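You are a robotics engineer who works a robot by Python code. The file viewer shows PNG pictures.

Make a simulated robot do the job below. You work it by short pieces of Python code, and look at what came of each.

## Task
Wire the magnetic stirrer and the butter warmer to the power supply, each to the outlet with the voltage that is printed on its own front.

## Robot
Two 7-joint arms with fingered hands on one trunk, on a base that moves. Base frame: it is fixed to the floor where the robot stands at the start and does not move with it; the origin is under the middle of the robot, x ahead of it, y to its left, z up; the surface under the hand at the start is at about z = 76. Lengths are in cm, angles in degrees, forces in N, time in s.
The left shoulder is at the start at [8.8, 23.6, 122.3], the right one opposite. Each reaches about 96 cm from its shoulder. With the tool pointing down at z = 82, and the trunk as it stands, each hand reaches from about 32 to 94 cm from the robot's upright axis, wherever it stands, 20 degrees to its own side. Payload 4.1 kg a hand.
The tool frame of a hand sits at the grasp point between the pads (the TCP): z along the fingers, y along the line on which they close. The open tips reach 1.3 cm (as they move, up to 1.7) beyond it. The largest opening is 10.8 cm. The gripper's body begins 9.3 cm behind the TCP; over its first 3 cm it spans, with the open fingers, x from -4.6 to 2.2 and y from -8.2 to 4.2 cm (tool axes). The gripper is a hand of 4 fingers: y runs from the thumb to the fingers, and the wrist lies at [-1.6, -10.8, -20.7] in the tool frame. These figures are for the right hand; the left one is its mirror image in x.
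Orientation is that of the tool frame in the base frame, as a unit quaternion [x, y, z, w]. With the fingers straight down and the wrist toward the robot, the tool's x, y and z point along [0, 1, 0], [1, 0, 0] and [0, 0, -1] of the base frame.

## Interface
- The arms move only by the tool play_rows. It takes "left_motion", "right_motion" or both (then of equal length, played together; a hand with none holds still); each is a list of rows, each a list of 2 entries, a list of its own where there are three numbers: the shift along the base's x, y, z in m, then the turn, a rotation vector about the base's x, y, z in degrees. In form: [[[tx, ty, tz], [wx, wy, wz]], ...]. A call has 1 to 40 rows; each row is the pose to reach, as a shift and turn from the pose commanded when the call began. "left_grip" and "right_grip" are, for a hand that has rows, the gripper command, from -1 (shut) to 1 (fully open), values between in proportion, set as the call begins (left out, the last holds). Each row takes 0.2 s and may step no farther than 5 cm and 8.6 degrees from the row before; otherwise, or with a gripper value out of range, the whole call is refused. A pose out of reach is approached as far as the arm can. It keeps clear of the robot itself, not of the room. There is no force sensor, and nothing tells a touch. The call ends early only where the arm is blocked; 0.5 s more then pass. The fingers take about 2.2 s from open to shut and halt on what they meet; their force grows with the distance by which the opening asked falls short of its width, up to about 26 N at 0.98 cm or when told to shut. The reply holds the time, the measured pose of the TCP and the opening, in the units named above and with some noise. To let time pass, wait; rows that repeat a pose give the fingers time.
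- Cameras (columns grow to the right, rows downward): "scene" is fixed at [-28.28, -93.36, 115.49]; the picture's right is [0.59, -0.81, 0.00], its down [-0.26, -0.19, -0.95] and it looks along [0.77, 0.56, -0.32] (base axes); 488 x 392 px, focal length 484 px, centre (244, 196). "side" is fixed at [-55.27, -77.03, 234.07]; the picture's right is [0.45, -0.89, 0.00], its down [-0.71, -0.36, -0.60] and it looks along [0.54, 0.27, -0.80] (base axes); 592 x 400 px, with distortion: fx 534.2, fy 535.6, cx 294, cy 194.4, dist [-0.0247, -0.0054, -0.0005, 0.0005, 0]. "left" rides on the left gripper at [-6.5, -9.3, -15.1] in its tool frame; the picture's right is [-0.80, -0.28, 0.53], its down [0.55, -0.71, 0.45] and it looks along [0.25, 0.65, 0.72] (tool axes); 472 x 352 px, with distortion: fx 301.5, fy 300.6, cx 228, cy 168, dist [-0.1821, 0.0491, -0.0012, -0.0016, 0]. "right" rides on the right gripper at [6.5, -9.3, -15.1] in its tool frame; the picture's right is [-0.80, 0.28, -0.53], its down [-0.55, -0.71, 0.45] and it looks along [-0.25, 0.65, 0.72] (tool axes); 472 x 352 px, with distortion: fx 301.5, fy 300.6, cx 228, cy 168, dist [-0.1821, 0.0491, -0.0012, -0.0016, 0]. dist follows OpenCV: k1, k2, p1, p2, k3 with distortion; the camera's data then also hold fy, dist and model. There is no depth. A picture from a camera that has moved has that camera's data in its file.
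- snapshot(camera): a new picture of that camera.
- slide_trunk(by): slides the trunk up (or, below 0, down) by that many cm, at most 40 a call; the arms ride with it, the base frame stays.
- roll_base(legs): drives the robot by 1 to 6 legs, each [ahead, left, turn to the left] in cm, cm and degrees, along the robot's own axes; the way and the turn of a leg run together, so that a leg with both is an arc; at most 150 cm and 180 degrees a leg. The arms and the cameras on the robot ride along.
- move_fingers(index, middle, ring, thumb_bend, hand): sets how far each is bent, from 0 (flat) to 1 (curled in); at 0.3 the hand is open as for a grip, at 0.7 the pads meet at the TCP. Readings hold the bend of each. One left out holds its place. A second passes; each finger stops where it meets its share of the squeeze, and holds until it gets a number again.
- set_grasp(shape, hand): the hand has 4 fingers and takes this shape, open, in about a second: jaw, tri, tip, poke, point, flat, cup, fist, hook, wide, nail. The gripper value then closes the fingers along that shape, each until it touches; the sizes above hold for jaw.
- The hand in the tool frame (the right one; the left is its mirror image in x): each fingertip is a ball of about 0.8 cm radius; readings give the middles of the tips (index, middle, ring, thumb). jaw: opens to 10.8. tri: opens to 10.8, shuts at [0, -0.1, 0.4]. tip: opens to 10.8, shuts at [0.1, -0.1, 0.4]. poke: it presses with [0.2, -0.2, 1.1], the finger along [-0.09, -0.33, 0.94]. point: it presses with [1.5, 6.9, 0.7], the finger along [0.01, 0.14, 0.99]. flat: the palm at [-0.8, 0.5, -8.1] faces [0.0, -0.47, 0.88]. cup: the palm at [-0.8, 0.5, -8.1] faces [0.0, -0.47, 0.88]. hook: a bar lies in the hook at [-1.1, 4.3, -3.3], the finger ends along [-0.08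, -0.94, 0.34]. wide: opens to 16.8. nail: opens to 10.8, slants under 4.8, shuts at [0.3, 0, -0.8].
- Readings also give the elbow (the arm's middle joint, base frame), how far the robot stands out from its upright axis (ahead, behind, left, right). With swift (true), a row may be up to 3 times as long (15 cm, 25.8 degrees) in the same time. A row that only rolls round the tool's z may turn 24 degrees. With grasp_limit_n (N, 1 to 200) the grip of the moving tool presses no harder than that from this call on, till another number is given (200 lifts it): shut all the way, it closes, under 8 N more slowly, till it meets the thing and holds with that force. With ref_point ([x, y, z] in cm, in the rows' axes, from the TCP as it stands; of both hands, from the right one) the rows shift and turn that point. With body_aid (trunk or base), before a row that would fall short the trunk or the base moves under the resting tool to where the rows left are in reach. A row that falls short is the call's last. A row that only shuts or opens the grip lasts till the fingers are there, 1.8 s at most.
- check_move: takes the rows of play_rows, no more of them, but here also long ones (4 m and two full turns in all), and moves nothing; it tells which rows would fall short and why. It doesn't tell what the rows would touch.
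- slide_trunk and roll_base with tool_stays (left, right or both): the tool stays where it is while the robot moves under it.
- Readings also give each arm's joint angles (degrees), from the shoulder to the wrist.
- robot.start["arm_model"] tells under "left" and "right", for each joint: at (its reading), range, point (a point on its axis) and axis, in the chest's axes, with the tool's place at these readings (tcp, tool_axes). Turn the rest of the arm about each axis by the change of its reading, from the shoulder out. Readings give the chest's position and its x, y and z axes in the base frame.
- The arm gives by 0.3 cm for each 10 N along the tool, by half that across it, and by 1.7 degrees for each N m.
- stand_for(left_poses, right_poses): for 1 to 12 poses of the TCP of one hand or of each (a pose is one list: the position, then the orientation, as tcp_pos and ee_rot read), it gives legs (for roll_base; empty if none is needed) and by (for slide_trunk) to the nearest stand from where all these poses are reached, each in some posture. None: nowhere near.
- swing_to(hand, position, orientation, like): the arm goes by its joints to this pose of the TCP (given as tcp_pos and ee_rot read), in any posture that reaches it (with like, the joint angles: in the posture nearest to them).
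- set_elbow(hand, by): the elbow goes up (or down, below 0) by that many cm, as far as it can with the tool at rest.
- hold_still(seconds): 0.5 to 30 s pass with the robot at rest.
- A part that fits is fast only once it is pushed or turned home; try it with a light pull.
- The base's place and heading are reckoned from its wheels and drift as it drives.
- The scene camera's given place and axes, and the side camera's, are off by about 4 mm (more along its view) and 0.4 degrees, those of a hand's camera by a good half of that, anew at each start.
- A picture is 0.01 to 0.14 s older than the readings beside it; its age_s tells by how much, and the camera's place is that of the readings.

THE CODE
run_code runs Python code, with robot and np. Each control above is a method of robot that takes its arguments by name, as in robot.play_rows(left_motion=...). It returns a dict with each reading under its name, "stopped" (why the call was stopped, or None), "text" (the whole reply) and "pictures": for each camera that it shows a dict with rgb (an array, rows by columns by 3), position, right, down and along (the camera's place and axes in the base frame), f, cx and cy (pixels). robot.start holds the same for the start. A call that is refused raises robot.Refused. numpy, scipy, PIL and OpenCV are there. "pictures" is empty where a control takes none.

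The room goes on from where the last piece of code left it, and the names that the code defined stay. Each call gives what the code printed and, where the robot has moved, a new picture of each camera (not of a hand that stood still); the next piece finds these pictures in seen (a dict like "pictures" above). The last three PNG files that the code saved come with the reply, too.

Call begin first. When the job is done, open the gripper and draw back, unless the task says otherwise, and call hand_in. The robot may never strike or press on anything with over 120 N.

Request:
begin()

```text
The code runs in /workdir/runs/start0.
time_s: 0.0
left_tcp_pos: [67.94, 7.3, 108.79]
left_ee_rot: [0.707, 0.708, 0.0, -0.001]
left_width: 10.75
left_shape: jaw
left_bend: [0.3, 0.3, 0.3, 0.3]
left_fingertips: [[-0.96, 6.09, 0.49], [1.03, 6.14, 0.35], [2.78, 6.23, 0.01], [0.73, -6.08, 0.25]]
left_joint angles: [57.9, 16.9, -27.5, 106.4, 23.1, -115.6, 48.9]
left_elbow: [42.43, 26.89, 104.82]
right_tcp_pos: [49.46, -45.95, 111.49]
right_ee_rot: [0.707, 0.707, 0.0, -0.001]
right_width: 10.76
right_shape: jaw
right_bend: [0.3, 0.3, 0.3, 0.3]
right_fingertips: [[0.83, 6.11, 0.42], [-0.98, 6.21, 0.38], [-2.85, 6.24, -0.04], [-0.78, -6.09, 0.18]]
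right_joint angles: [4.4, 139.1, -23.5, 133.7, 81.3, -17.5, 56.3]
right_elbow: [8.7, -49.96, 149.53]
trunk travel left (down, up): [-72.0, 22.0]
robot x, y, heading: [-0.13, 0.18, 0.0]
stands out: [76.1, 28.9, 34.3, 58.1]
chest position: [0.5, -0.11, 121.38]
chest axes: [[1.0, 0.0, -0.0035], [0.0, 1.0, 0.0015], [0.0035, -0.0015, 1.0]]
at 0 s; pictures: scene, right, left, side
```

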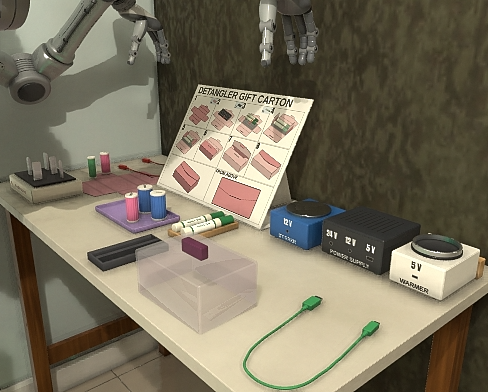

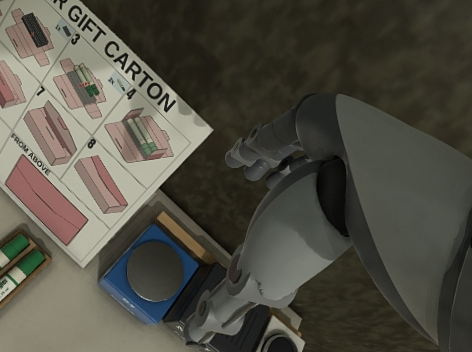

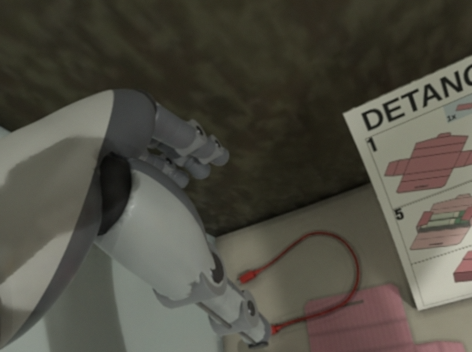

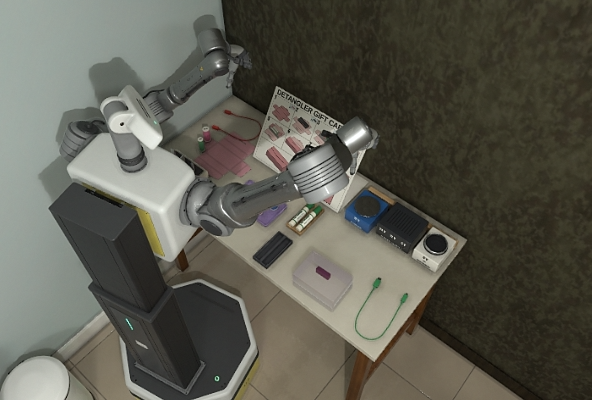

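```python
from PIL import Image
import cv2, os
S=robot.start
print(S.keys())
for k,v in S['pictures'].items():
    print(k,{a:(b if a!='rgb' else b.shape) for a,b in v.items()})
print(S['arm_model'])
def crop(pic,box,s=4,name='c.png'):
    im=Image.fromarray(pic['rgb']).crop(box)
    im=im.resize((im.width*s,im.height*s),Image.BICUBIC); im.save(name)
crop(S['pictures']['scene'],(230,170,488,392),4,'a.png')
crop(S['pictures']['side'],(280,170,480,370),5,'b.png')
crop(S['pictures']['side'],(150,80,320,270),5,'c.png')
```

```text
dict_keys(['stopped', 'text', 'time_s', 'left_tcp_pos', 'left_ee_rot', 'left_width', 'left_shape', 'left_bend', 'left_fingertips', 'left_joint angles', 'left_elbow', 'right_tcp_pos', 'right_ee_rot', 'right_width', 'right_shape', 'right_bend', 'right_fingertips', 'right_joint angles', 'right_elbow', 'trunk travel left (down, up)', 'robot x, y, heading', 'stands out', 'chest position', 'chest axes', 'pictures', 'arm_model'])
scene {'position': array([-28.28, -93.36, 115.49]), 'right': array([ 0.589 , -0.8081,  0.    ]), 'down': array([-0.2569, -0.1873, -0.9481]), 'along': array([ 0.7662,  0.5584, -0.3179]), 'f': 484.5, 'cx': 244.0, 'cy': 196.0, 'age_s': 0.124, 'rgb': (392, 488, 3)}
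right {'position': array([ 40.16, -39.53, 126.73]), 'right': array([ 0.2843, -0.7981,  0.5312]), 'down': array([-0.7064, -0.5489, -0.4468]), 'along': array([ 0.6482, -0.2482, -0.7199]), 'f': 301.5, 'cx': 228.0, 'cy': 168.0, 'fy': 300.6, 'dist': array([-0.1821,  0.0491, -0.0012, -0.0016,  0.    ]), 'model': 'radial', 'age_s': 0.101, 'rgb': (352, 472, 3)}
left {'position': array([ 58.67,   0.65, 123.94]), 'right': array([-0.2846, -0.7968, -0.5331]), 'down': array([-0.7058,  0.5505, -0.446 ]), 'along': array([ 0.6488,  0.2492, -0.719 ]), 'f': 301.5, 'cx': 228.0, 'cy': 168.0, 'fy': 300.6, 'dist': array([-0.1821,  0.0491, -0.0012, -0.0016,  0.    ]), 'model': 'radial', 'age_s': 0.103, 'rgb': (352, 472, 3)}
side {'position': array([-55.27, -77.03, 234.07]), 'right': array([ 0.4524, -0.8918,  0.    ]), 'down': array([-0.7112, -0.3607, -0.6034]), 'along': array([ 0.5381,  0.273 , -0.7974]), 'f': 534.2, 'cx': 294.0, 'cy': 194.4, 'fy': 535.6, 'dist': array([-0.0247, -0.0054, -0.0005,  0.0005,  0.    ]), 'model': 'radial', 'age_s': 0.125, 'rgb': (400, 592, 3)}
{'left': {'at': [57.86, 16.87, -27.49, 106.38, 23.1, -115.6, 48.9], 'range': [[-66.0, 170.0], [-23.0, 147.0], [-147.0, 147.0], [2.0, 144.0], [-164.0, 164.0], [-115.0, 115.0], [-172.0, 172.0]], 'point': [[6.58, 16.75, 0.03], [8.42, 23.81, 1.0], [18.16, 25.54, -4.83], [42.38, 27.5, -16.57], [47.58, 20.21, -10.15], [56.18, 9.27, 8.64], [59.52, 9.26, 4.26]], 'axis': [[0.001, -0.9558, -0.2941], [0.5291, -0.249, 0.8112], [-0.8485, -0.1511, 0.5071], [-0.2475, -0.7337, -0.6328], [-0.2095, 0.6782, -0.7044], [-0.5989, -0.6584, -0.4559], [-0.6066, 0.0012, 0.795]], 'slides': [False, False, False, False, False, False, False], 'tcp': [67.13, 7.62, -11.99], 'tool_axes': [[-0.0004, 1.0, -0.0018], [1.0, 0.0004, 0.006], [0.006, -0.0018, -1.0]]},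 'right': {'at': [4.44, 139.07, -23.51, 133.7, 81.32, -17.49, 56.35], 'range': [[-66.0, 170.0], [-23.0, 147.0], [-147.0, 147.0], [2.0, 144.0], [-164.0, 164.0], [-115.0, 115.0], [-172.0, 172.0]], 'point': [[6.58, -16.39, 0.08], [6.75, -23.74, 0.1], [6.25, -31.26, 8.76], [8.05, -49.69, 28.4], [17.51, -49.16, 22.76], [37.77, -47.16, 11.28], [41.11, -47.17, 6.91]], 'axis': [[-0.001, -0.9549, 0.2969], [-0.9967, -0.023, -0.0774], [-0.0435, -0.6545, 0.7548], [0.3352, 0.7021, 0.6282], [0.7105, 0.2495, -0.658], [0.6622, -0.5533, 0.5053], [0.6061, -0.001, -0.7954]], 'slides': [False, False, False, False, False, False, False], 'tcp': [48.71, -45.57, -9.36], 'tool_axes': [[-0.0003, 1.0, -0.0014], [1.0, 0.0003, 0.0054], [0.0054, -0.0014, -1.0]]}}
at 0 s; pictures: a.png, b.png, c.png
```

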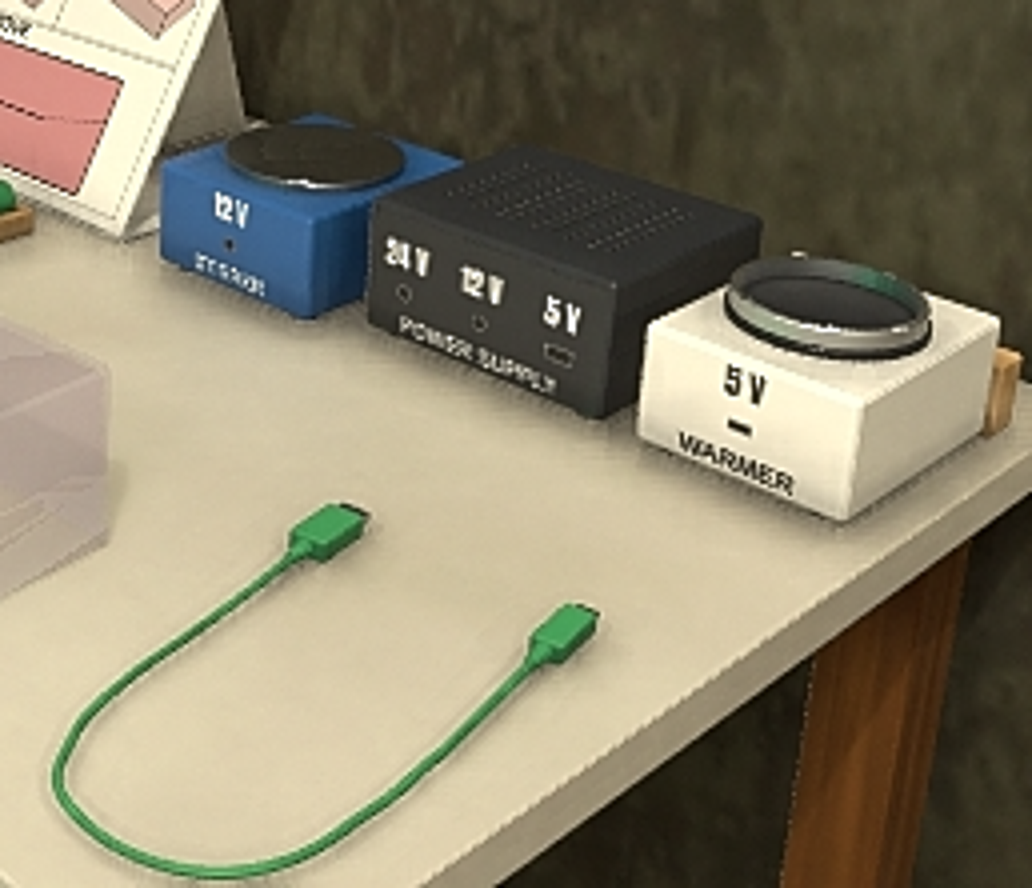

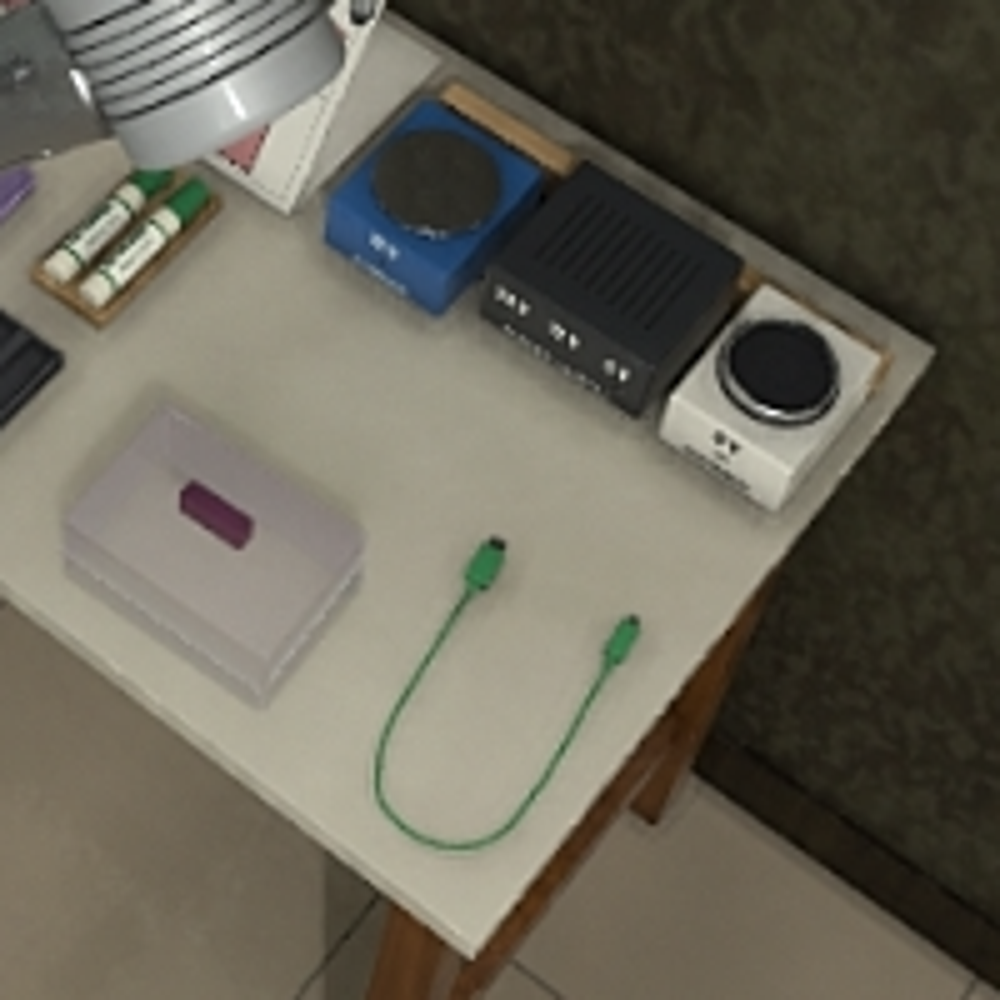

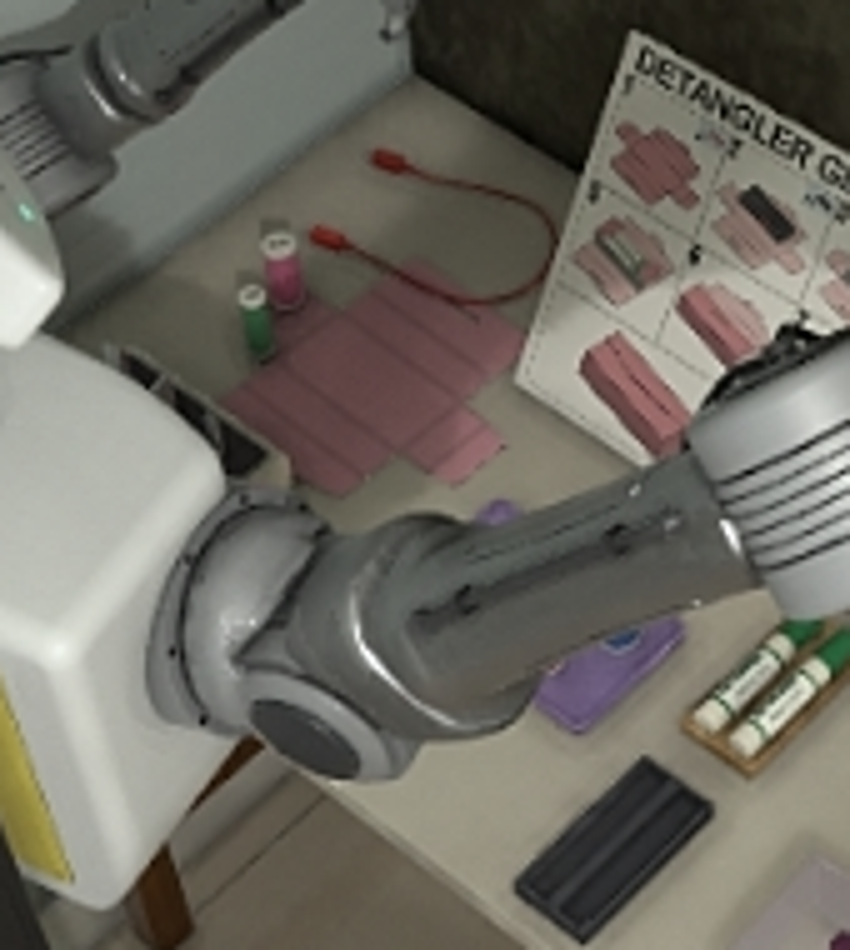

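```python
from scipy.spatial.transform import Rotation as Rot
np.set_printoptions(precision=2,suppress=True,linewidth=160)
def Kd(p):
    K=np.array([[p['f'],0,p['cx']],[0,p.get('fy',p['f']),p['cy']],[0,0,1.]])
    return K,np.array(p.get('dist',np.zeros(5)),float)
def ray(p,uv):
    K,d=Kd(p)
    xy=cv2.undistortPointsIter(np.array(uv,float).reshape(-1,1,2),K,d,None,None,(3,100,1e-9)).reshape(2)
    r=xy[0]*p['right']+xy[1]*p['down']+p['along']
    return np.array(p['position']),r/np.linalg.norm(r)
def onz(p,uv,z=76):
    o,r=ray(p,uv); return o+r*(z-o[2])/r[2]
def onplane(p,uv,p0,n):
    o,r=ray(p,uv); return o+r*np.dot(np.array(p0)-o,n)/np.dot(r,n)
def proj(p,X):
    K,d=Kd(p); X=np.atleast_2d(X)-p['position']
    c=np.stack([X@p['right'],X@p['down'],X@p['along']],1)
    return cv2.projectPoints(c,np.zeros(3),np.zeros(3),K,d)[0].reshape(-1,2)
def tri(*obs):
    A=np.zeros((3,3));b=np.zeros(3);rs=[]
    for p,uv in obs:
        o,r=ray(p,uv);M=np.eye(3)-np.outer(r,r);A+=M;b+=M@o;rs.append((o,M))
    X=np.linalg.solve(A,b)
    return X,[round(float(np.linalg.norm(M@(X-o))),2) for o,M in rs]
P0=S['pictures'];sc=P0['scene'];sd=P0['side']
A=lambda u,v:(230+u/4-.5,170+v/4-.5)
B=lambda u,v:(280+u/5-.5,170+v/5-.5)
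C=lambda u,v:(150+u/5-.5,80+v/5-.5)
print('plugA',tri((sc,A(328,528)),(sd,B(485,565))))
print('plugC',tri((sc,A(565,628)),(sd,B(622,642))))
print('warmer corner bot',tri((sc,A(845,520)),(sd,B(775,508))))
print('warmer corner top',tri((sc,A(862,402)),(sd,B(783,474))))
print('warmer sock',tri((sc,A(740,428)),(sd,B(722,456))))
print('PS corner top',tri((sc,A(612,282)),(sd,B(645,380))))
print('PS corner bot',tri((sc,A(600,418)),(sd,B(637,415))))
print('PS top l',tri((sc,A(372,205)),(sd,B(485,272))))
print('stir corner top',tri((sc,A(315,215)),(sd,B(440,275))))
print('stir corner bot',tri((sc,A(310,318)),(sd,B(438,315))))
for n,uv in dict(tabFR=(475,955),tabBR=(935,350),tabF=(0,600),box1=(262,708),box2=(365,580),box3=(65,565),green=(450,848),sign=(288,212),pens=(100,322),pens2=(222,205)).items(): print(n,onz(sd,B(*uv)))
for n,uv in dict(red1=(388,160),red2=(325,237),redbend=(555,240),red3=(480,300),corner=(415,72),sign=(517,382),pink=(285,305),green=(260,355)).items(): print(n,onz(sd,C(*uv),76.5))
print('lidknob',tri((sc,(195,243)),(sd,B(217,510))))
print('lid corner',tri((sc,(200,287)),(sd,B(265,668))))
print('sign top',tri((sc,(197,84)),(sd,C(635,32))),tri((sc,(314,100)),(P0['right'],(213,129))))
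```

```text
plugA (array([ 30.71, -63.52,  76.63]), [0.29, 0.29])
plugC (array([ 29.56, -73.48,  76.67]), [0.26, 0.26])
warmer corner bot (array([ 43.81, -79.22,  76.13]), [0.29, 0.29])
warmer corner top (array([ 43.24, -79.07,  81.43]), [0.03, 0.03])
warmer sock (array([ 44.47, -74.73,  78.47]), [0.36, 0.36])
PS corner top (array([ 44.78, -68.6 ,  83.14]), [0.12, 0.12])
PS corner bot (array([ 46.31, -68.43,  76.21]), [0.4, 0.4])
PS top l (array([ 48.39, -55.82,  82.48]), [0.21, 0.21])
stir corner top (array([ 47.47, -53.17,  81.62]), [0.03, 0.03])
stir corner bot (array([ 47.66, -53.31,  76.33]), [0.27, 0.27])
tabFR [  6.53 -72.86  76.  ]
tabBR [ 61.08 -85.63  76.  ]
tabF [ 14.51 -36.3   76.  ]
box1 [ 15.34 -54.75  76.  ]
box2 [ 26.66 -57.04  76.  ]
box3 [ 18.72 -38.93  76.  ]
green [ 12.1  -68.97  76.  ]
sign [ 51.39 -40.42  76.  ]
pens [ 36.78 -32.49  76.  ]
pens2 [ 49.79 -35.89  76.  ]
red1 [77.15 21.61 76.5 ]
red2 [67.15 21.57 76.5 ]
redbend [75.36  4.6  76.5 ]
red3 [66.82  6.73 76.5 ]
corner [87.44 25.14 76.5 ]
sign [60.59 -0.22 76.5 ]
pink [59.29 20.42 76.5 ]
green [53.87 19.29 76.5 ]
lidknob (array([ 21.86, -47.88,  85.49]), [0.21, 0.21])
lid corner (array([ 14.5 , -54.9 ,  83.53]), [0.04, 0.04])
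sign top (array([ 74.17,  -3.53, 102.55]), [0.65, 0.65]) (array([ 65.45, -44.03, 102.28]), [0.46, 0.46])
at 0 s; pictures: none, as the robot has not moved
```

```python
TH=np.radians(-13)
U=np.array([np.cos(TH),np.sin(TH),0]);V=np.array([-np.sin(TH),np.cos(TH),0]);Z=np.array([0,0,1.])
def W(u,v,z): return u*U+v*V+z*Z
def T(X): X=np.array(X); return np.array([X@U,X@V,X[...,2]]).T
last=dict(S)
def upd(r):
    global last
    last.update({k:v for k,v in r.items() if k!='pictures'})
    if r.get('stopped'): print('STOPPED',r['stopped'])
    return r
def pose(h): return np.array(last[h+'_tcp_pos']),Rot.from_quat(last[h+'_ee_rot'])
def ori(yaw=0,pitch=0,roll=0):
    # yaw: heading of tool y relative to table U; pitch about tool y; roll about tool x
    R0=Rot.from_matrix(np.array([[0,1,0],[1,0,0],[0,0,-1.]]).T)
    return Rot.from_euler('z',np.degrees(TH)+yaw,degrees=True)*R0*Rot.from_euler('y',pitch,degrees=True)*Rot.from_euler('x',roll,degrees=True)
def mkrows(dp,dR,step=3.,astep=6.,nmin=1):
    rv=dR.as_rotvec(degrees=True)
    n=max(nmin,int(np.ceil(np.linalg.norm(dp)/step)),int(np.ceil(np.linalg.norm(rv)/astep)))
    return [[list(map(float,np.array(dp)*(i+1)/n/100)),list(map(float,rv*(i+1)/n))] for i in range(n)]
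def rows_to(h,p,R=None,**k):
    p0,R0=pose(h)
    return mkrows(np.array(p)-p0,(R*R0.inv()) if R is not None else Rot.identity(),**k)
def show(h):
    p,R=pose(h); print(h,'T',T(p),'base',p,'w',last[h+'_width'],'j',last[h+'_joint angles'],'elbow',T(last[h+'_elbow']),'t',last['time_s'])
def chk(h,p,R=None):
    r=robot.check_move(**{h+'_motion':rows_to(h,p,R,step=4.5,astep=8)}); print(r['text'])
def goto(h,p,R=None,step=3.,astep=6.,**k):
    r=upd(robot.play_rows(**{h+'_motion':rows_to(h,p,R,step=step,astep=astep)},**k)); show(h); return r
def rel(h,d,rv=(0,0,0),step=1.,astep=4.,**k):
    r=upd(robot.play_rows(**{h+'_motion':mkrows(W(*d),Rot.from_rotvec(W(*rv),degrees=True),step=step,astep=astep)},**k)); show(h); return r
show('right');show('left')
print(ori(-90,20).as_matrix())
for p,R in [(W(45,-55,95),ori(-90)),(W(45,-55,78),ori(-90)),(W(57,-65,78.5),ori(-90)),(W(57,-40,78.5),ori(-90,25)),(W(45,-55,92),ori(0,0,20))]:
    chk('right',p,R)
for n,X in dict(red1=[77.15,21.61,76.5],red2=[67.15,21.57,76.5],pink=[59.29,20.42,76.5],signL=[60.59,-.22,76.5],signR=[51.39,-40.42,76],signTL=[74.17,-3.53,102.55],signTR=[65.45,-44.03,102.28],corner=[87.44,25.14,76.5],box1=[15.34,-54.75,76],box2=[26.66,-57.04,76],box3=[18.72,-38.93,76]).items(): print(n,T(X))
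```

```text
right T [ 58.53 -33.65 111.49] base [ 49.46 -45.95 111.49] w 10.76 j [4.4, 139.1, -23.5, 133.7, 81.3, -17.5, 56.3] elbow [ 19.72 -46.72 149.53] t 0.0
left T [ 64.56  22.4  108.79] base [ 67.94   7.3  108.79] w 10.75 j [57.9, 16.9, -27.5, 106.4, 23.1, -115.6, 48.9] elbow [ 35.29  35.75 104.82] t 0.0
[[ 0.92 -0.22  0.33]
 [-0.21 -0.97 -0.08]
 [ 0.34  0.   -0.94]]
every row is in reach
right fingertips at the last pose, as now bent (base frame): [[30.8, -69.7, 94.7], [29.0, -69.4, 94.7], [27.2, -69.0, 95.1], [32.0, -57.4, 94.9]]
every row is in reach
right fingertips at the last pose, as now bent (base frame): [[30.8, -69.7, 77.7], [29.0, -69.4, 77.7], [27.2, -69.0, 78.1], [32.0, -57.4, 77.9]]
every row is in reach
right fingertips at the last pose, as now bent (base frame): [[40.3, -82.1, 78.2], [38.4, -81.8, 78.2], [36.7, -81.4, 78.6], [41.5, -69.9, 78.4]]
every row is in reach
right fingertips at the last pose, as now bent (base frame): [[46.0, -57.8, 78.6], [44.3, -57.5, 77.8], [42.5, -57.1, 77.4], [47.2, -45.6, 78.1]]
every row is in reach
right fingertips at the last pose, as now bent (base frame): [[37.0, -63.9, 89.6], [36.7, -65.8, 89.6], [36.4, -67.6, 90.0], [25.5, -62.9, 94.0]]
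red1 [70.31 38.41 76.5 ]
red2 [60.58 36.12 76.5 ]
pink [53.18 33.23 76.5 ]
signL [59.09 13.42 76.5 ]
signR [ 59.17 -27.82  76.  ]
signTL [ 73.06  13.25 102.55]
signTR [ 73.68 -28.18 102.28]
corner [79.54 44.17 76.5 ]
box1 [ 27.26 -49.9   76.  ]
box2 [ 38.81 -49.58  76.  ]
box3 [ 27.   -33.72  76.  ]
at 0 s; pictures: scene, side
```

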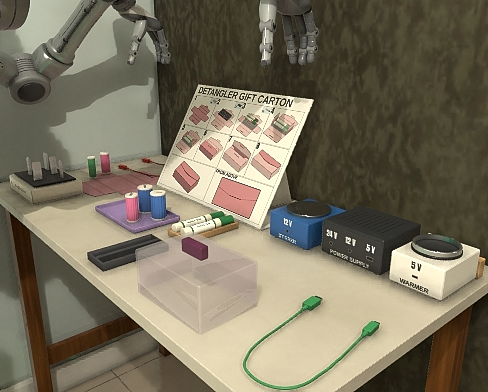

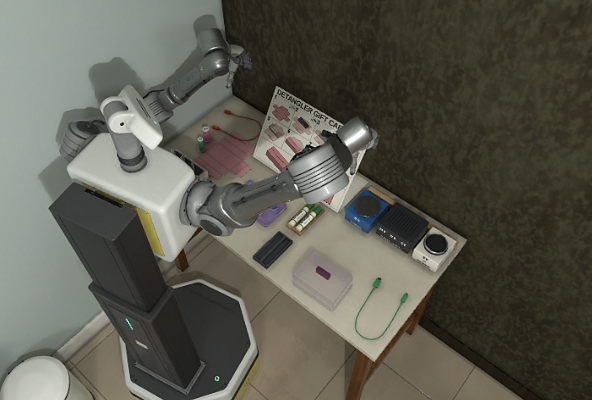

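```python
goto('right',W(42,-62,108),ori(0))
r=goto('right',W(44,-64,90),ori(0))
r=upd(robot.set_grasp(shape='nail',hand='right'));print(r['text'])
def snap(c): 
    r=robot.snapshot(camera=c); return r['pictures'][c]
def big(p,name='a.png',s=2,box=None):
    crop(p,box or (0,0,p['rgb'].shape[1],p['rgb'].shape[0]),s,name)
R1=snap('right');big(R1,s=3)
```

```text
right T [ 42.01 -61.8  108.03] base [ 27.03 -69.67 108.03] w 10.76 j [56.4, 146.8, -87.5, 121.4, 123.4, -26.3, -11.6] elbow [  2.25 -50.79 143.3 ] t 3.0
right T [ 44.06 -64.24  90.  ] base [ 28.48 -72.51  90.  ] w 10.76 j [53.7, 125.8, -109.3, 113.8, 117.8, 0.3, -13.3] elbow [ 13.5  -56.39 137.99] t 5.5
time_s: 6.5
left_tcp_pos: [67.95, 7.29, 108.79]
left_ee_rot: [0.707, 0.708, 0.0, -0.001]
left_width: 10.75
left_shape: jaw
left_bend: [0.3, 0.3, 0.3, 0.3]
left_fingertips: [[-0.96, 6.09, 0.49], [1.03, 6.14, 0.35], [2.78, 6.23, 0.01], [0.73, -6.08, 0.25]]
left_joint angles: [57.8, 16.9, -27.5, 106.2, 23.1, -115.4, 48.8]
left_elbow: [42.76, 27.34, 104.77]
right_tcp_pos: [28.5, -72.51, 90.02]
right_ee_rot: [0.783, 0.622, 0.001, -0.001]
right_width: 10.1
right_shape: nail
right_bend: [0.31, 0.92, 0.92, 0.31]
right_fingertips: [[0.08, 6.17, 0.34], [-0.92, -0.31, -4.96], [-2.75, -0.8, -5.41], [-0.78, -6.09, 0.18]]
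right_joint angles: [53.7, 125.7, -109.3, 113.8, 117.8, 0.3, -13.3]
right_elbow: [0.47, -57.98, 137.99]
trunk travel left (down, up): [-72.0, 22.0]
robot x, y, heading: [-0.13, 0.18, 0.0]
stands out: [76.1, 28.9, 34.3, 77.9]
chest position: [0.34, -0.29, 121.38]
chest axes: [[1.0, 0.0, -0.0028], [0.0, 1.0, 0.0022], [0.0028, -0.0022, 1.0]]
at 7 s; pictures: scene, right, side, a.png
```

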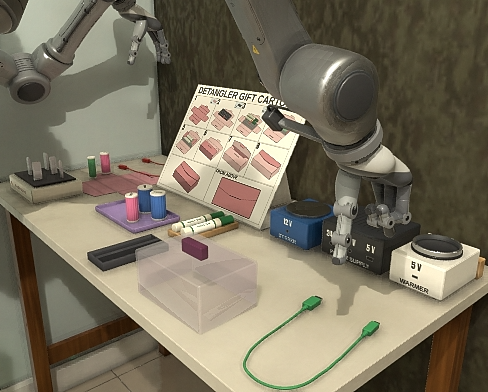

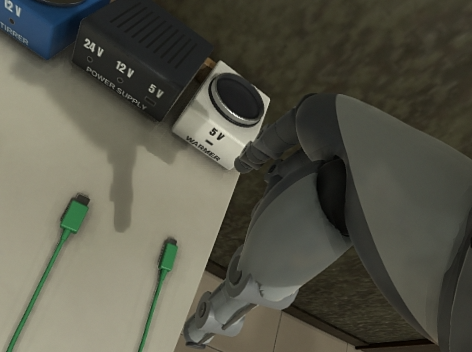

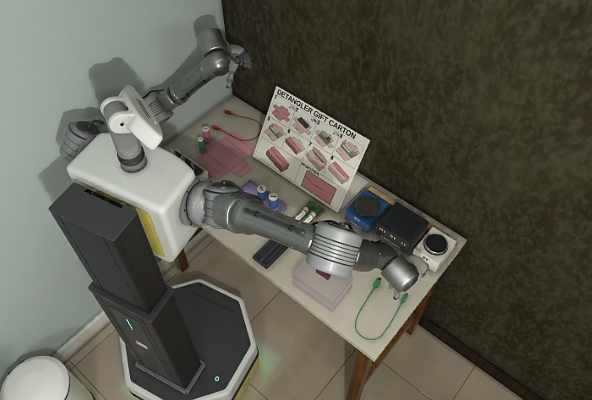

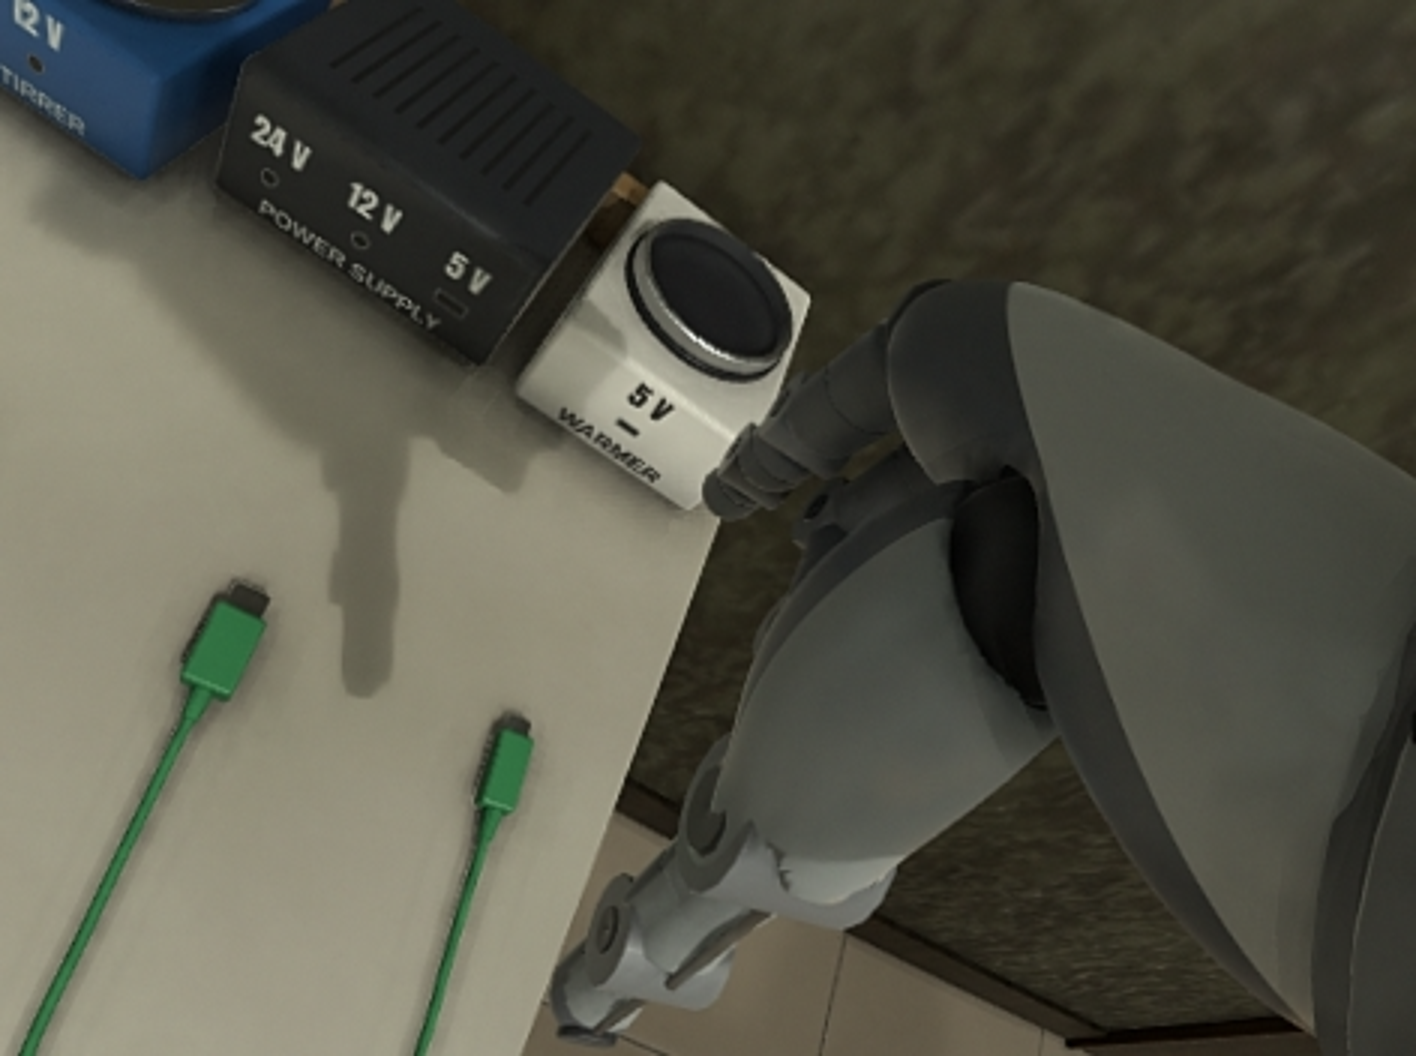

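```python
def grip(h,g,n=1,**k):
    r=upd(robot.play_rows(**{h+'_motion':[[[0,0,0],[0,0,0]]]*n,h+'_grip':g},**k)); print(h,'w',r[h+'_width'],r[h+'_fingertips'],r[h+'_bend']); return r
def sheet(ims,name,cols=2):
    w=max(i.width for i in ims);h=max(i.height for i in ims);n=len(ims);rows=(n+cols-1)//cols
    o=Image.new('RGB',(w*cols,h*rows))
    for k,i in enumerate(ims): o.paste(i,((k%cols)*w,(k//cols)*h))
    o.save(name)
def cr(p,box,s=4):
    im=Image.fromarray(p['rgb']).crop(box); return im.resize((im.width*s,im.height*s),Image.BICUBIC)
ims=[];ims2=[]
for sh in ['nail','tip','tri']:
    upd(robot.set_grasp(shape=sh,hand='right'))
    grip('right',-0.65)
    ims.append(cr(snap('right'),(140,120,340,320),3)); ims.append(cr(snap('scene'),(310,150,430,270),5))
sheet(ims[0::2]+ims[1::2],'a.png',3)
```

```text
right w 1.91 [[0.21, 1.56, -0.82], [-0.95, -0.45, -5.17], [-2.66, -0.68, -6.14], [0.11, -1.71, -1.01]] [0.72, 0.93, 0.96, 0.31]
right w 1.68 [[0.11, 1.34, 0.45], [-0.93, -0.48, -5.19], [-2.73, -0.62, -6.09], [0.1, -1.49, 0.32]] [0.66, 0.94, 0.96, 0.64]
right w 1.88 [[0.88, 1.63, 0.45], [-0.81, 1.73, 0.36], [-2.74, -0.71, -5.99], [-0.08, -1.78, 0.37]] [0.63, 0.63, 0.95, 0.63]
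at 17 s; pictures: scene, right, side, a.png
```

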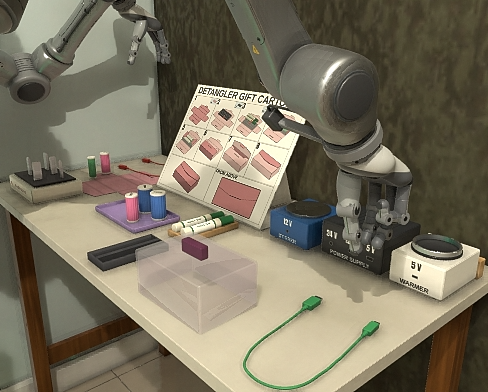

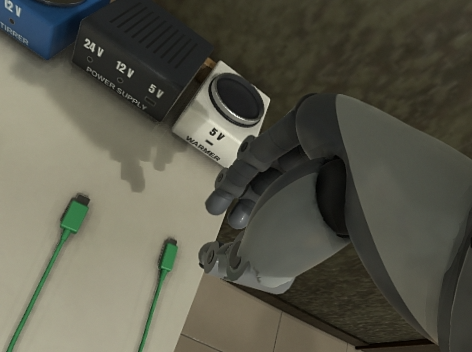

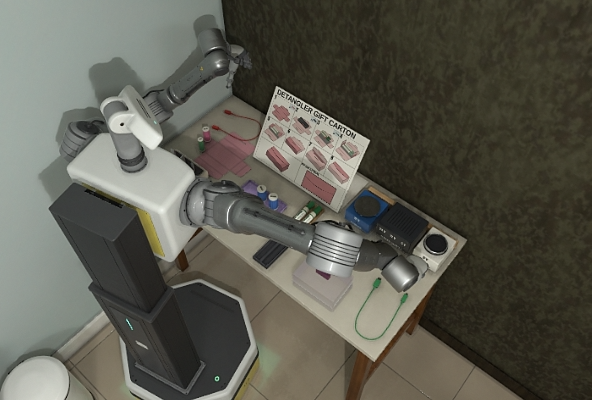

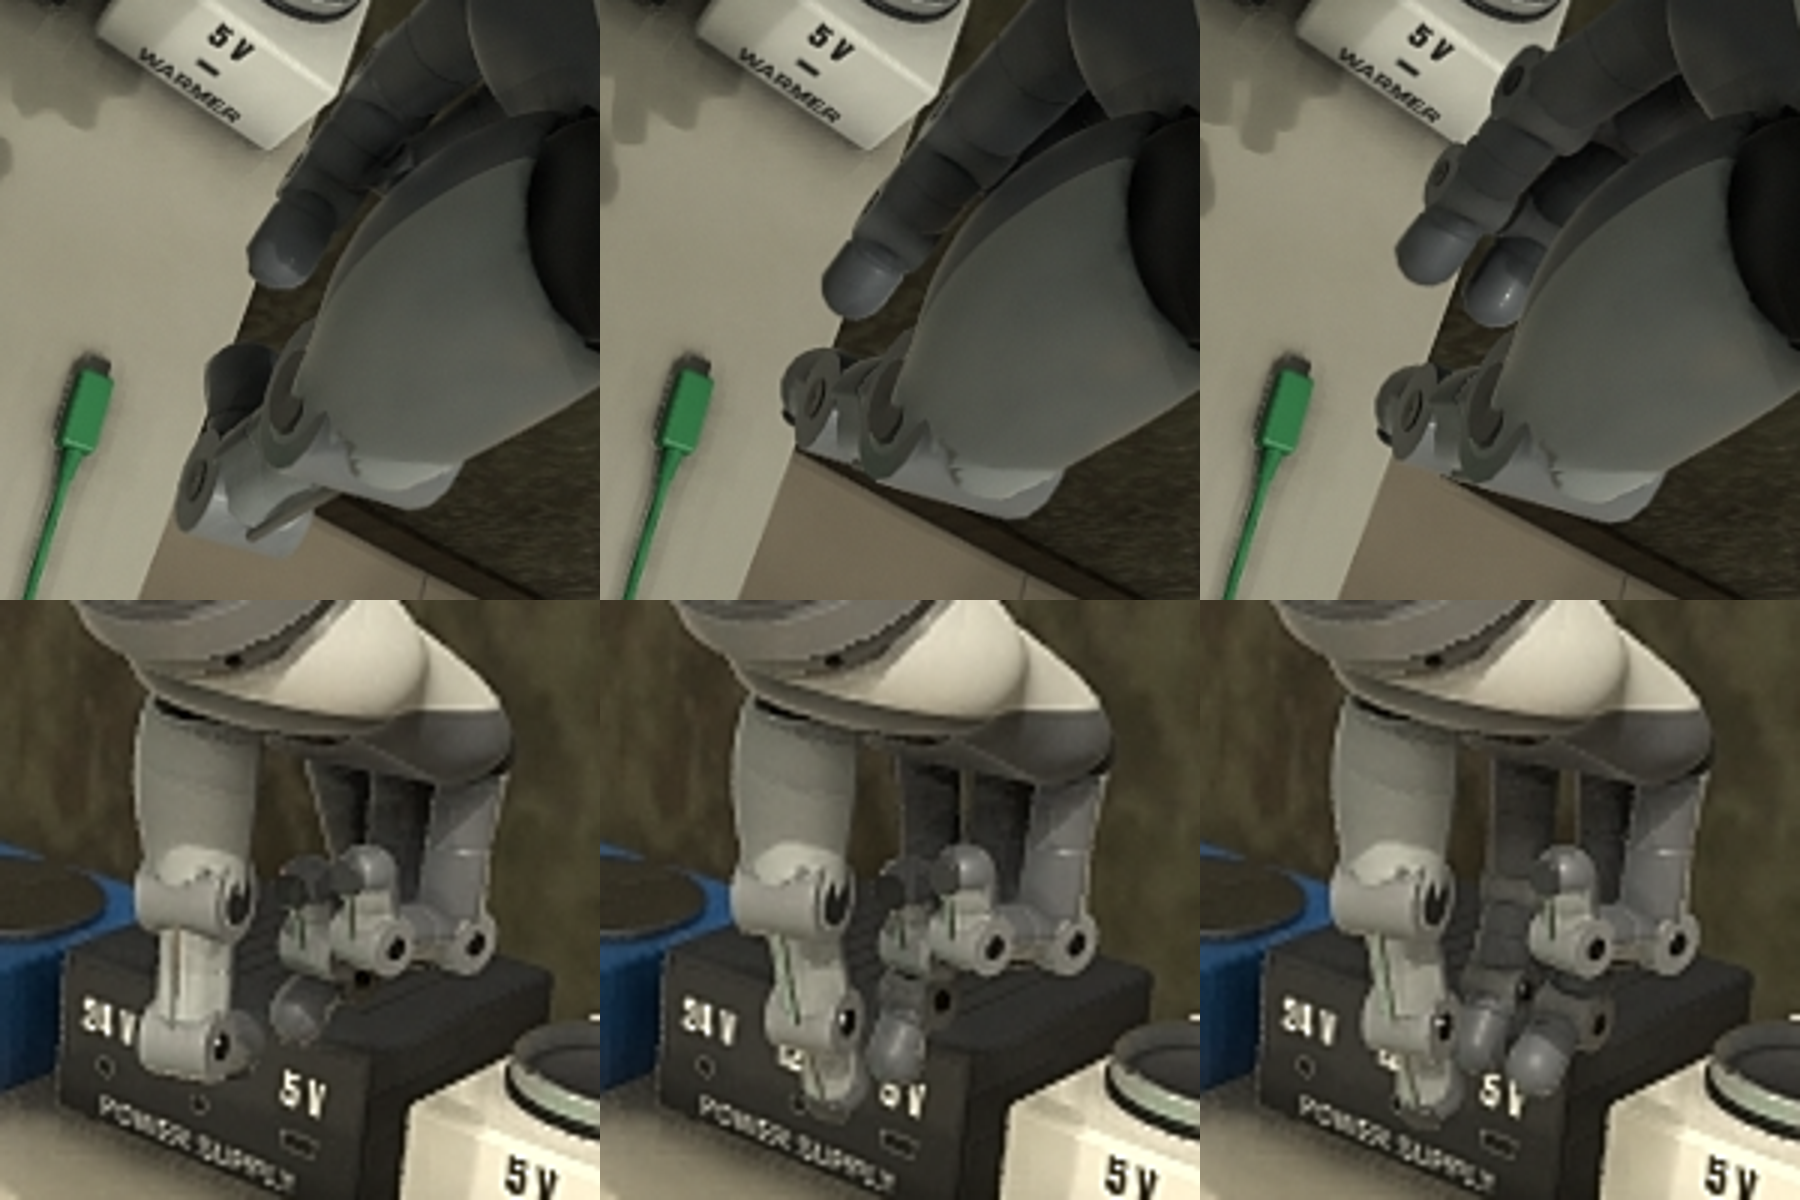

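```python
upd(robot.set_grasp(shape='tip',hand='right'));grip('right',-0.65)
def camtool(h,p):
    t,R=pose(h); return R.inv().apply(p['position']-t),R.inv().apply(np.array([p['right'],p['down'],p['along']]))
CT={}
CT['right']=camtool('right',snap('right'));CT['left']=camtool('left',P0['left'])
print(CT)
def viewpose(h,X,R,uv,dist):
    c,ax=CT[h]; d=np.array([(uv[0]-228)/301.5,(uv[1]-168)/300.6,1])@ax; d/=np.linalg.norm(d)
    return X-R.apply(c+d*dist)
for X,R,uv,d in [(W(60.3,-60,78.5),ori(0,0,-25),(130,200),22),(W(60.3,-60,78.5),ori(-30,20,-15),(130,200),22),(W(60.3,-60,78.5),ori(-90,45,0),(130,170),22),(W(60.3,-44,78.5),ori(0,0,-25),(130,200),22),(W(60.3,-44,78.5),ori(-90,45,0),(130,170),22),(W(60.3,-60,78.5),ori(30,-20,-25),(130,200),25)]:
    p=viewpose('right',X,R,uv,d);print(T(p),'cam',T(p+R.apply(CT['right'][0])),'wrist',T(p+R.apply([-1.6,-10.8,-20.7])),'knuckle',T(p+R.apply([-5.1,4,-3])))
```

```text
right w 2.01 [[0.02, 1.58, 0.39], [-0.94, -0.42, -5.13], [-2.62, -0.71, -5.96], [-0.05, -1.8, 0.35]] [0.63, 0.93, 0.95, 0.62]
{'right': (array([  6.54,  -9.46, -15.2 ]), array([[-0.8 ,  0.28, -0.53],
       [-0.55, -0.71,  0.45],
       [-0.25,  0.65,  0.72]])), 'left': (array([ -6.61,  -9.31, -15.15]), array([[-0.8 , -0.28,  0.53],
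       [ 0.55, -0.7 ,  0.45],
       [ 0.25,  0.65,  0.72]]))}
[ 57.92 -65.51  82.17] cam [ 42.92 -58.97  91.95] wrist [ 39.38 -67.11  96.37] knuckle [ 60.27 -70.61  86.58]
[ 55.54 -64.82  80.4 ] cam [ 45.2  -56.59  94.13] wrist [ 38.17 -63.32  96.02] knuckle [ 55.15 -71.68  82.35]
[ 53.12 -57.87  76.27] cam [ 47.   -48.41  91.64] wrist [ 37.36 -47.07  89.78] knuckle [ 47.4  -61.87  74.79]
[ 57.92 -49.51  82.17] cam [ 42.92 -42.97  91.95] wrist [ 39.38 -51.11  96.37] knuckle [ 60.27 -54.61  86.58]
[ 53.12 -41.87  76.27] cam [ 47.   -32.41  91.64] wrist [ 37.36 -31.07  89.78] knuckle [ 47.4  -45.87  74.79]
[ 57.76 -65.12  85.51] cam [ 40.03 -64.4   92.46] wrist [ 40.04 -71.48  99.4 ] knuckle [ 61.45 -66.78  91.4 ]
at 20 s; pictures: scene, side
```

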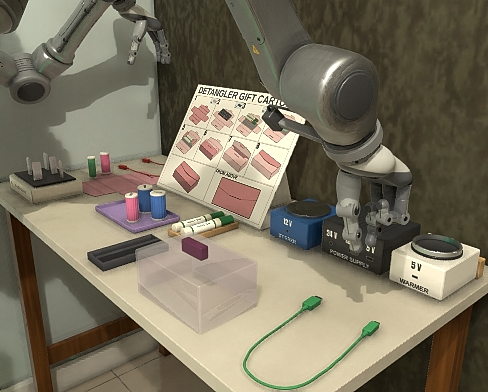

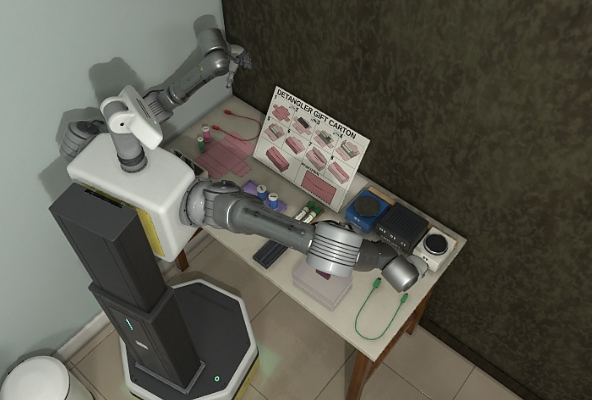

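```python
views=[]
def view(h,p,R):
    goto(h,p,R); robot.hold_still(seconds=0.5); r=robot.snapshot(camera=h); upd(r); pic=r['pictures'][h]; pic['tcp']=pose(h); views.append(pic); return pic
v0=view('right',W(53,-68,85),ori(0,0,-22))
v1=view('right',W(53,-54,85),ori(0,0,-22))
sheet([cr(v,(0,0,300,352),3) for v in views],'a.png')
```

```text
right T [ 52.8  -67.92  85.15] base [ 36.17 -78.06  85.15] w 2.05 j [72.1, 105.3, -147.8, 97.0, 102.9, 43.7, 7.4] elbow [ 24.69 -56.75 130.79] t 21.7
right T [ 52.96 -53.82  84.92] base [ 39.5  -64.35  84.92] w 2.05 j [74.1, 109.9, -134.6, 119.8, 133.1, 39.4, -30.2] elbow [ 22.32 -57.5  132.11] t 23.6
at 24 s; pictures: scene, right, side, a.png
```

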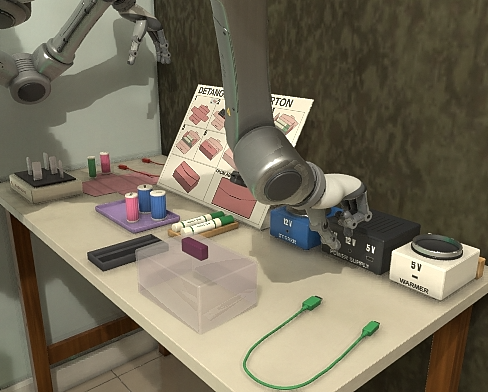

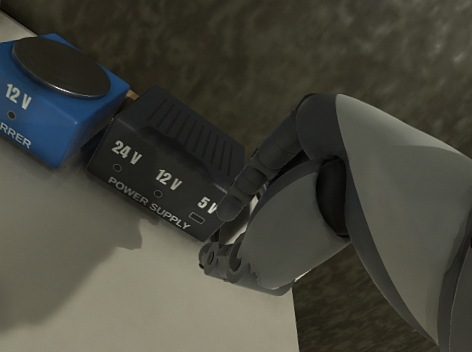

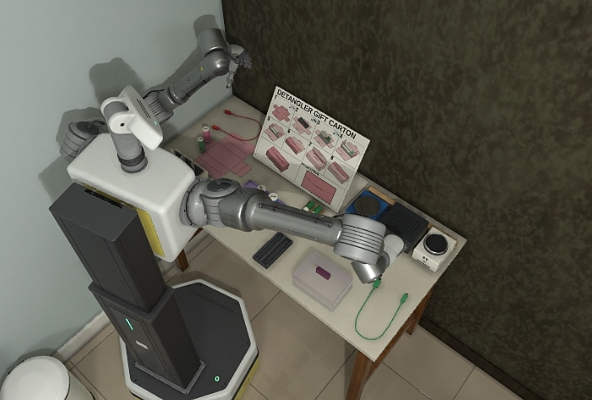

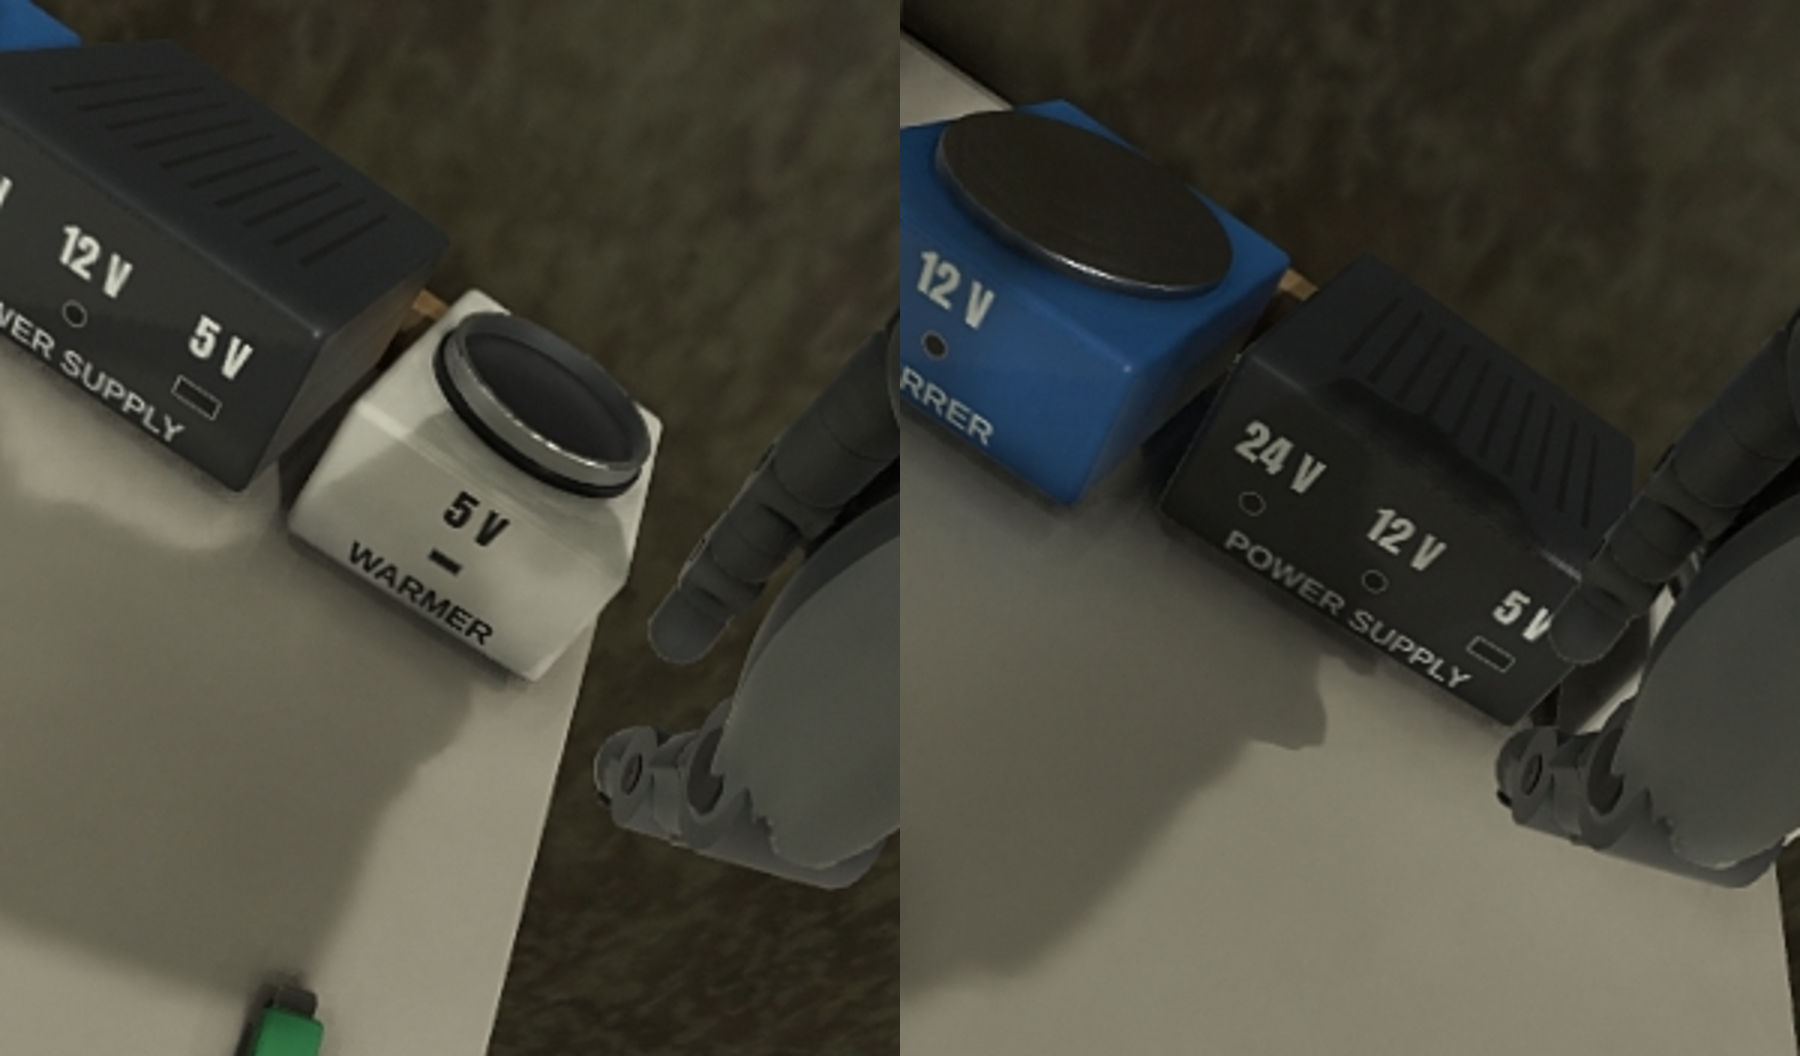

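```python
v2=view('right',W(53,-46,87),ori(0,0,-15))
goto('right',W(48,-52,92),ori(-45,15,0))
v3=view('right',W(48,-46,86),ori(-90,35,0))
v4=view('right',W(48,-58,83),ori(-90,35,0))
v5=view('right',W(50,-66,83),ori(-90,35,0))
sheet([cr(v,(0,0,300,352),2) for v in views[2:]],'a.png')
```

```text
right T [ 53.08 -46.23  86.93] base [ 41.32 -56.99  86.93] w 2.05 j [95.8, 106.3, -147.9, 124.7, 159.3, 36.2, -51.0] elbow [ 24.98 -56.41 135.44] t 29.0
right T [ 52.49 -46.61  87.33] base [ 40.66 -57.22  87.33] w 2.05 j [97.1, 108.1, -147.8, 124.9, 163.9, 36.2, -52.6] elbow [ 23.67 -56.46 134.94] t 30.1
right T [ 51.49 -46.54  87.07] base [ 39.7  -56.93  87.07] w 2.05 j [89.2, 103.5, -145.0, 129.3, 164.1, 53.4, -31.3] elbow [ 26.6  -56.18 134.84] t 31.2
right T [ 50.73 -48.51  86.1 ] base [ 38.52 -58.68  86.1 ] w 2.05 j [83.6, 100.1, -144.0, 128.3, 163.6, 60.2, -18.4] elbow [ 28.84 -55.6  133.99] t 32.7
right T [ 50.4 -51.4  85.5] base [ 37.55 -61.42  85.5 ] w 2.05 j [83.0, 99.4, -146.3, 125.8, 163.6, 61.7, -8.7] elbow [ 28.84 -55.14 133.46] t 34.6
at 35 s; pictures: scene, right, side, a.png
```

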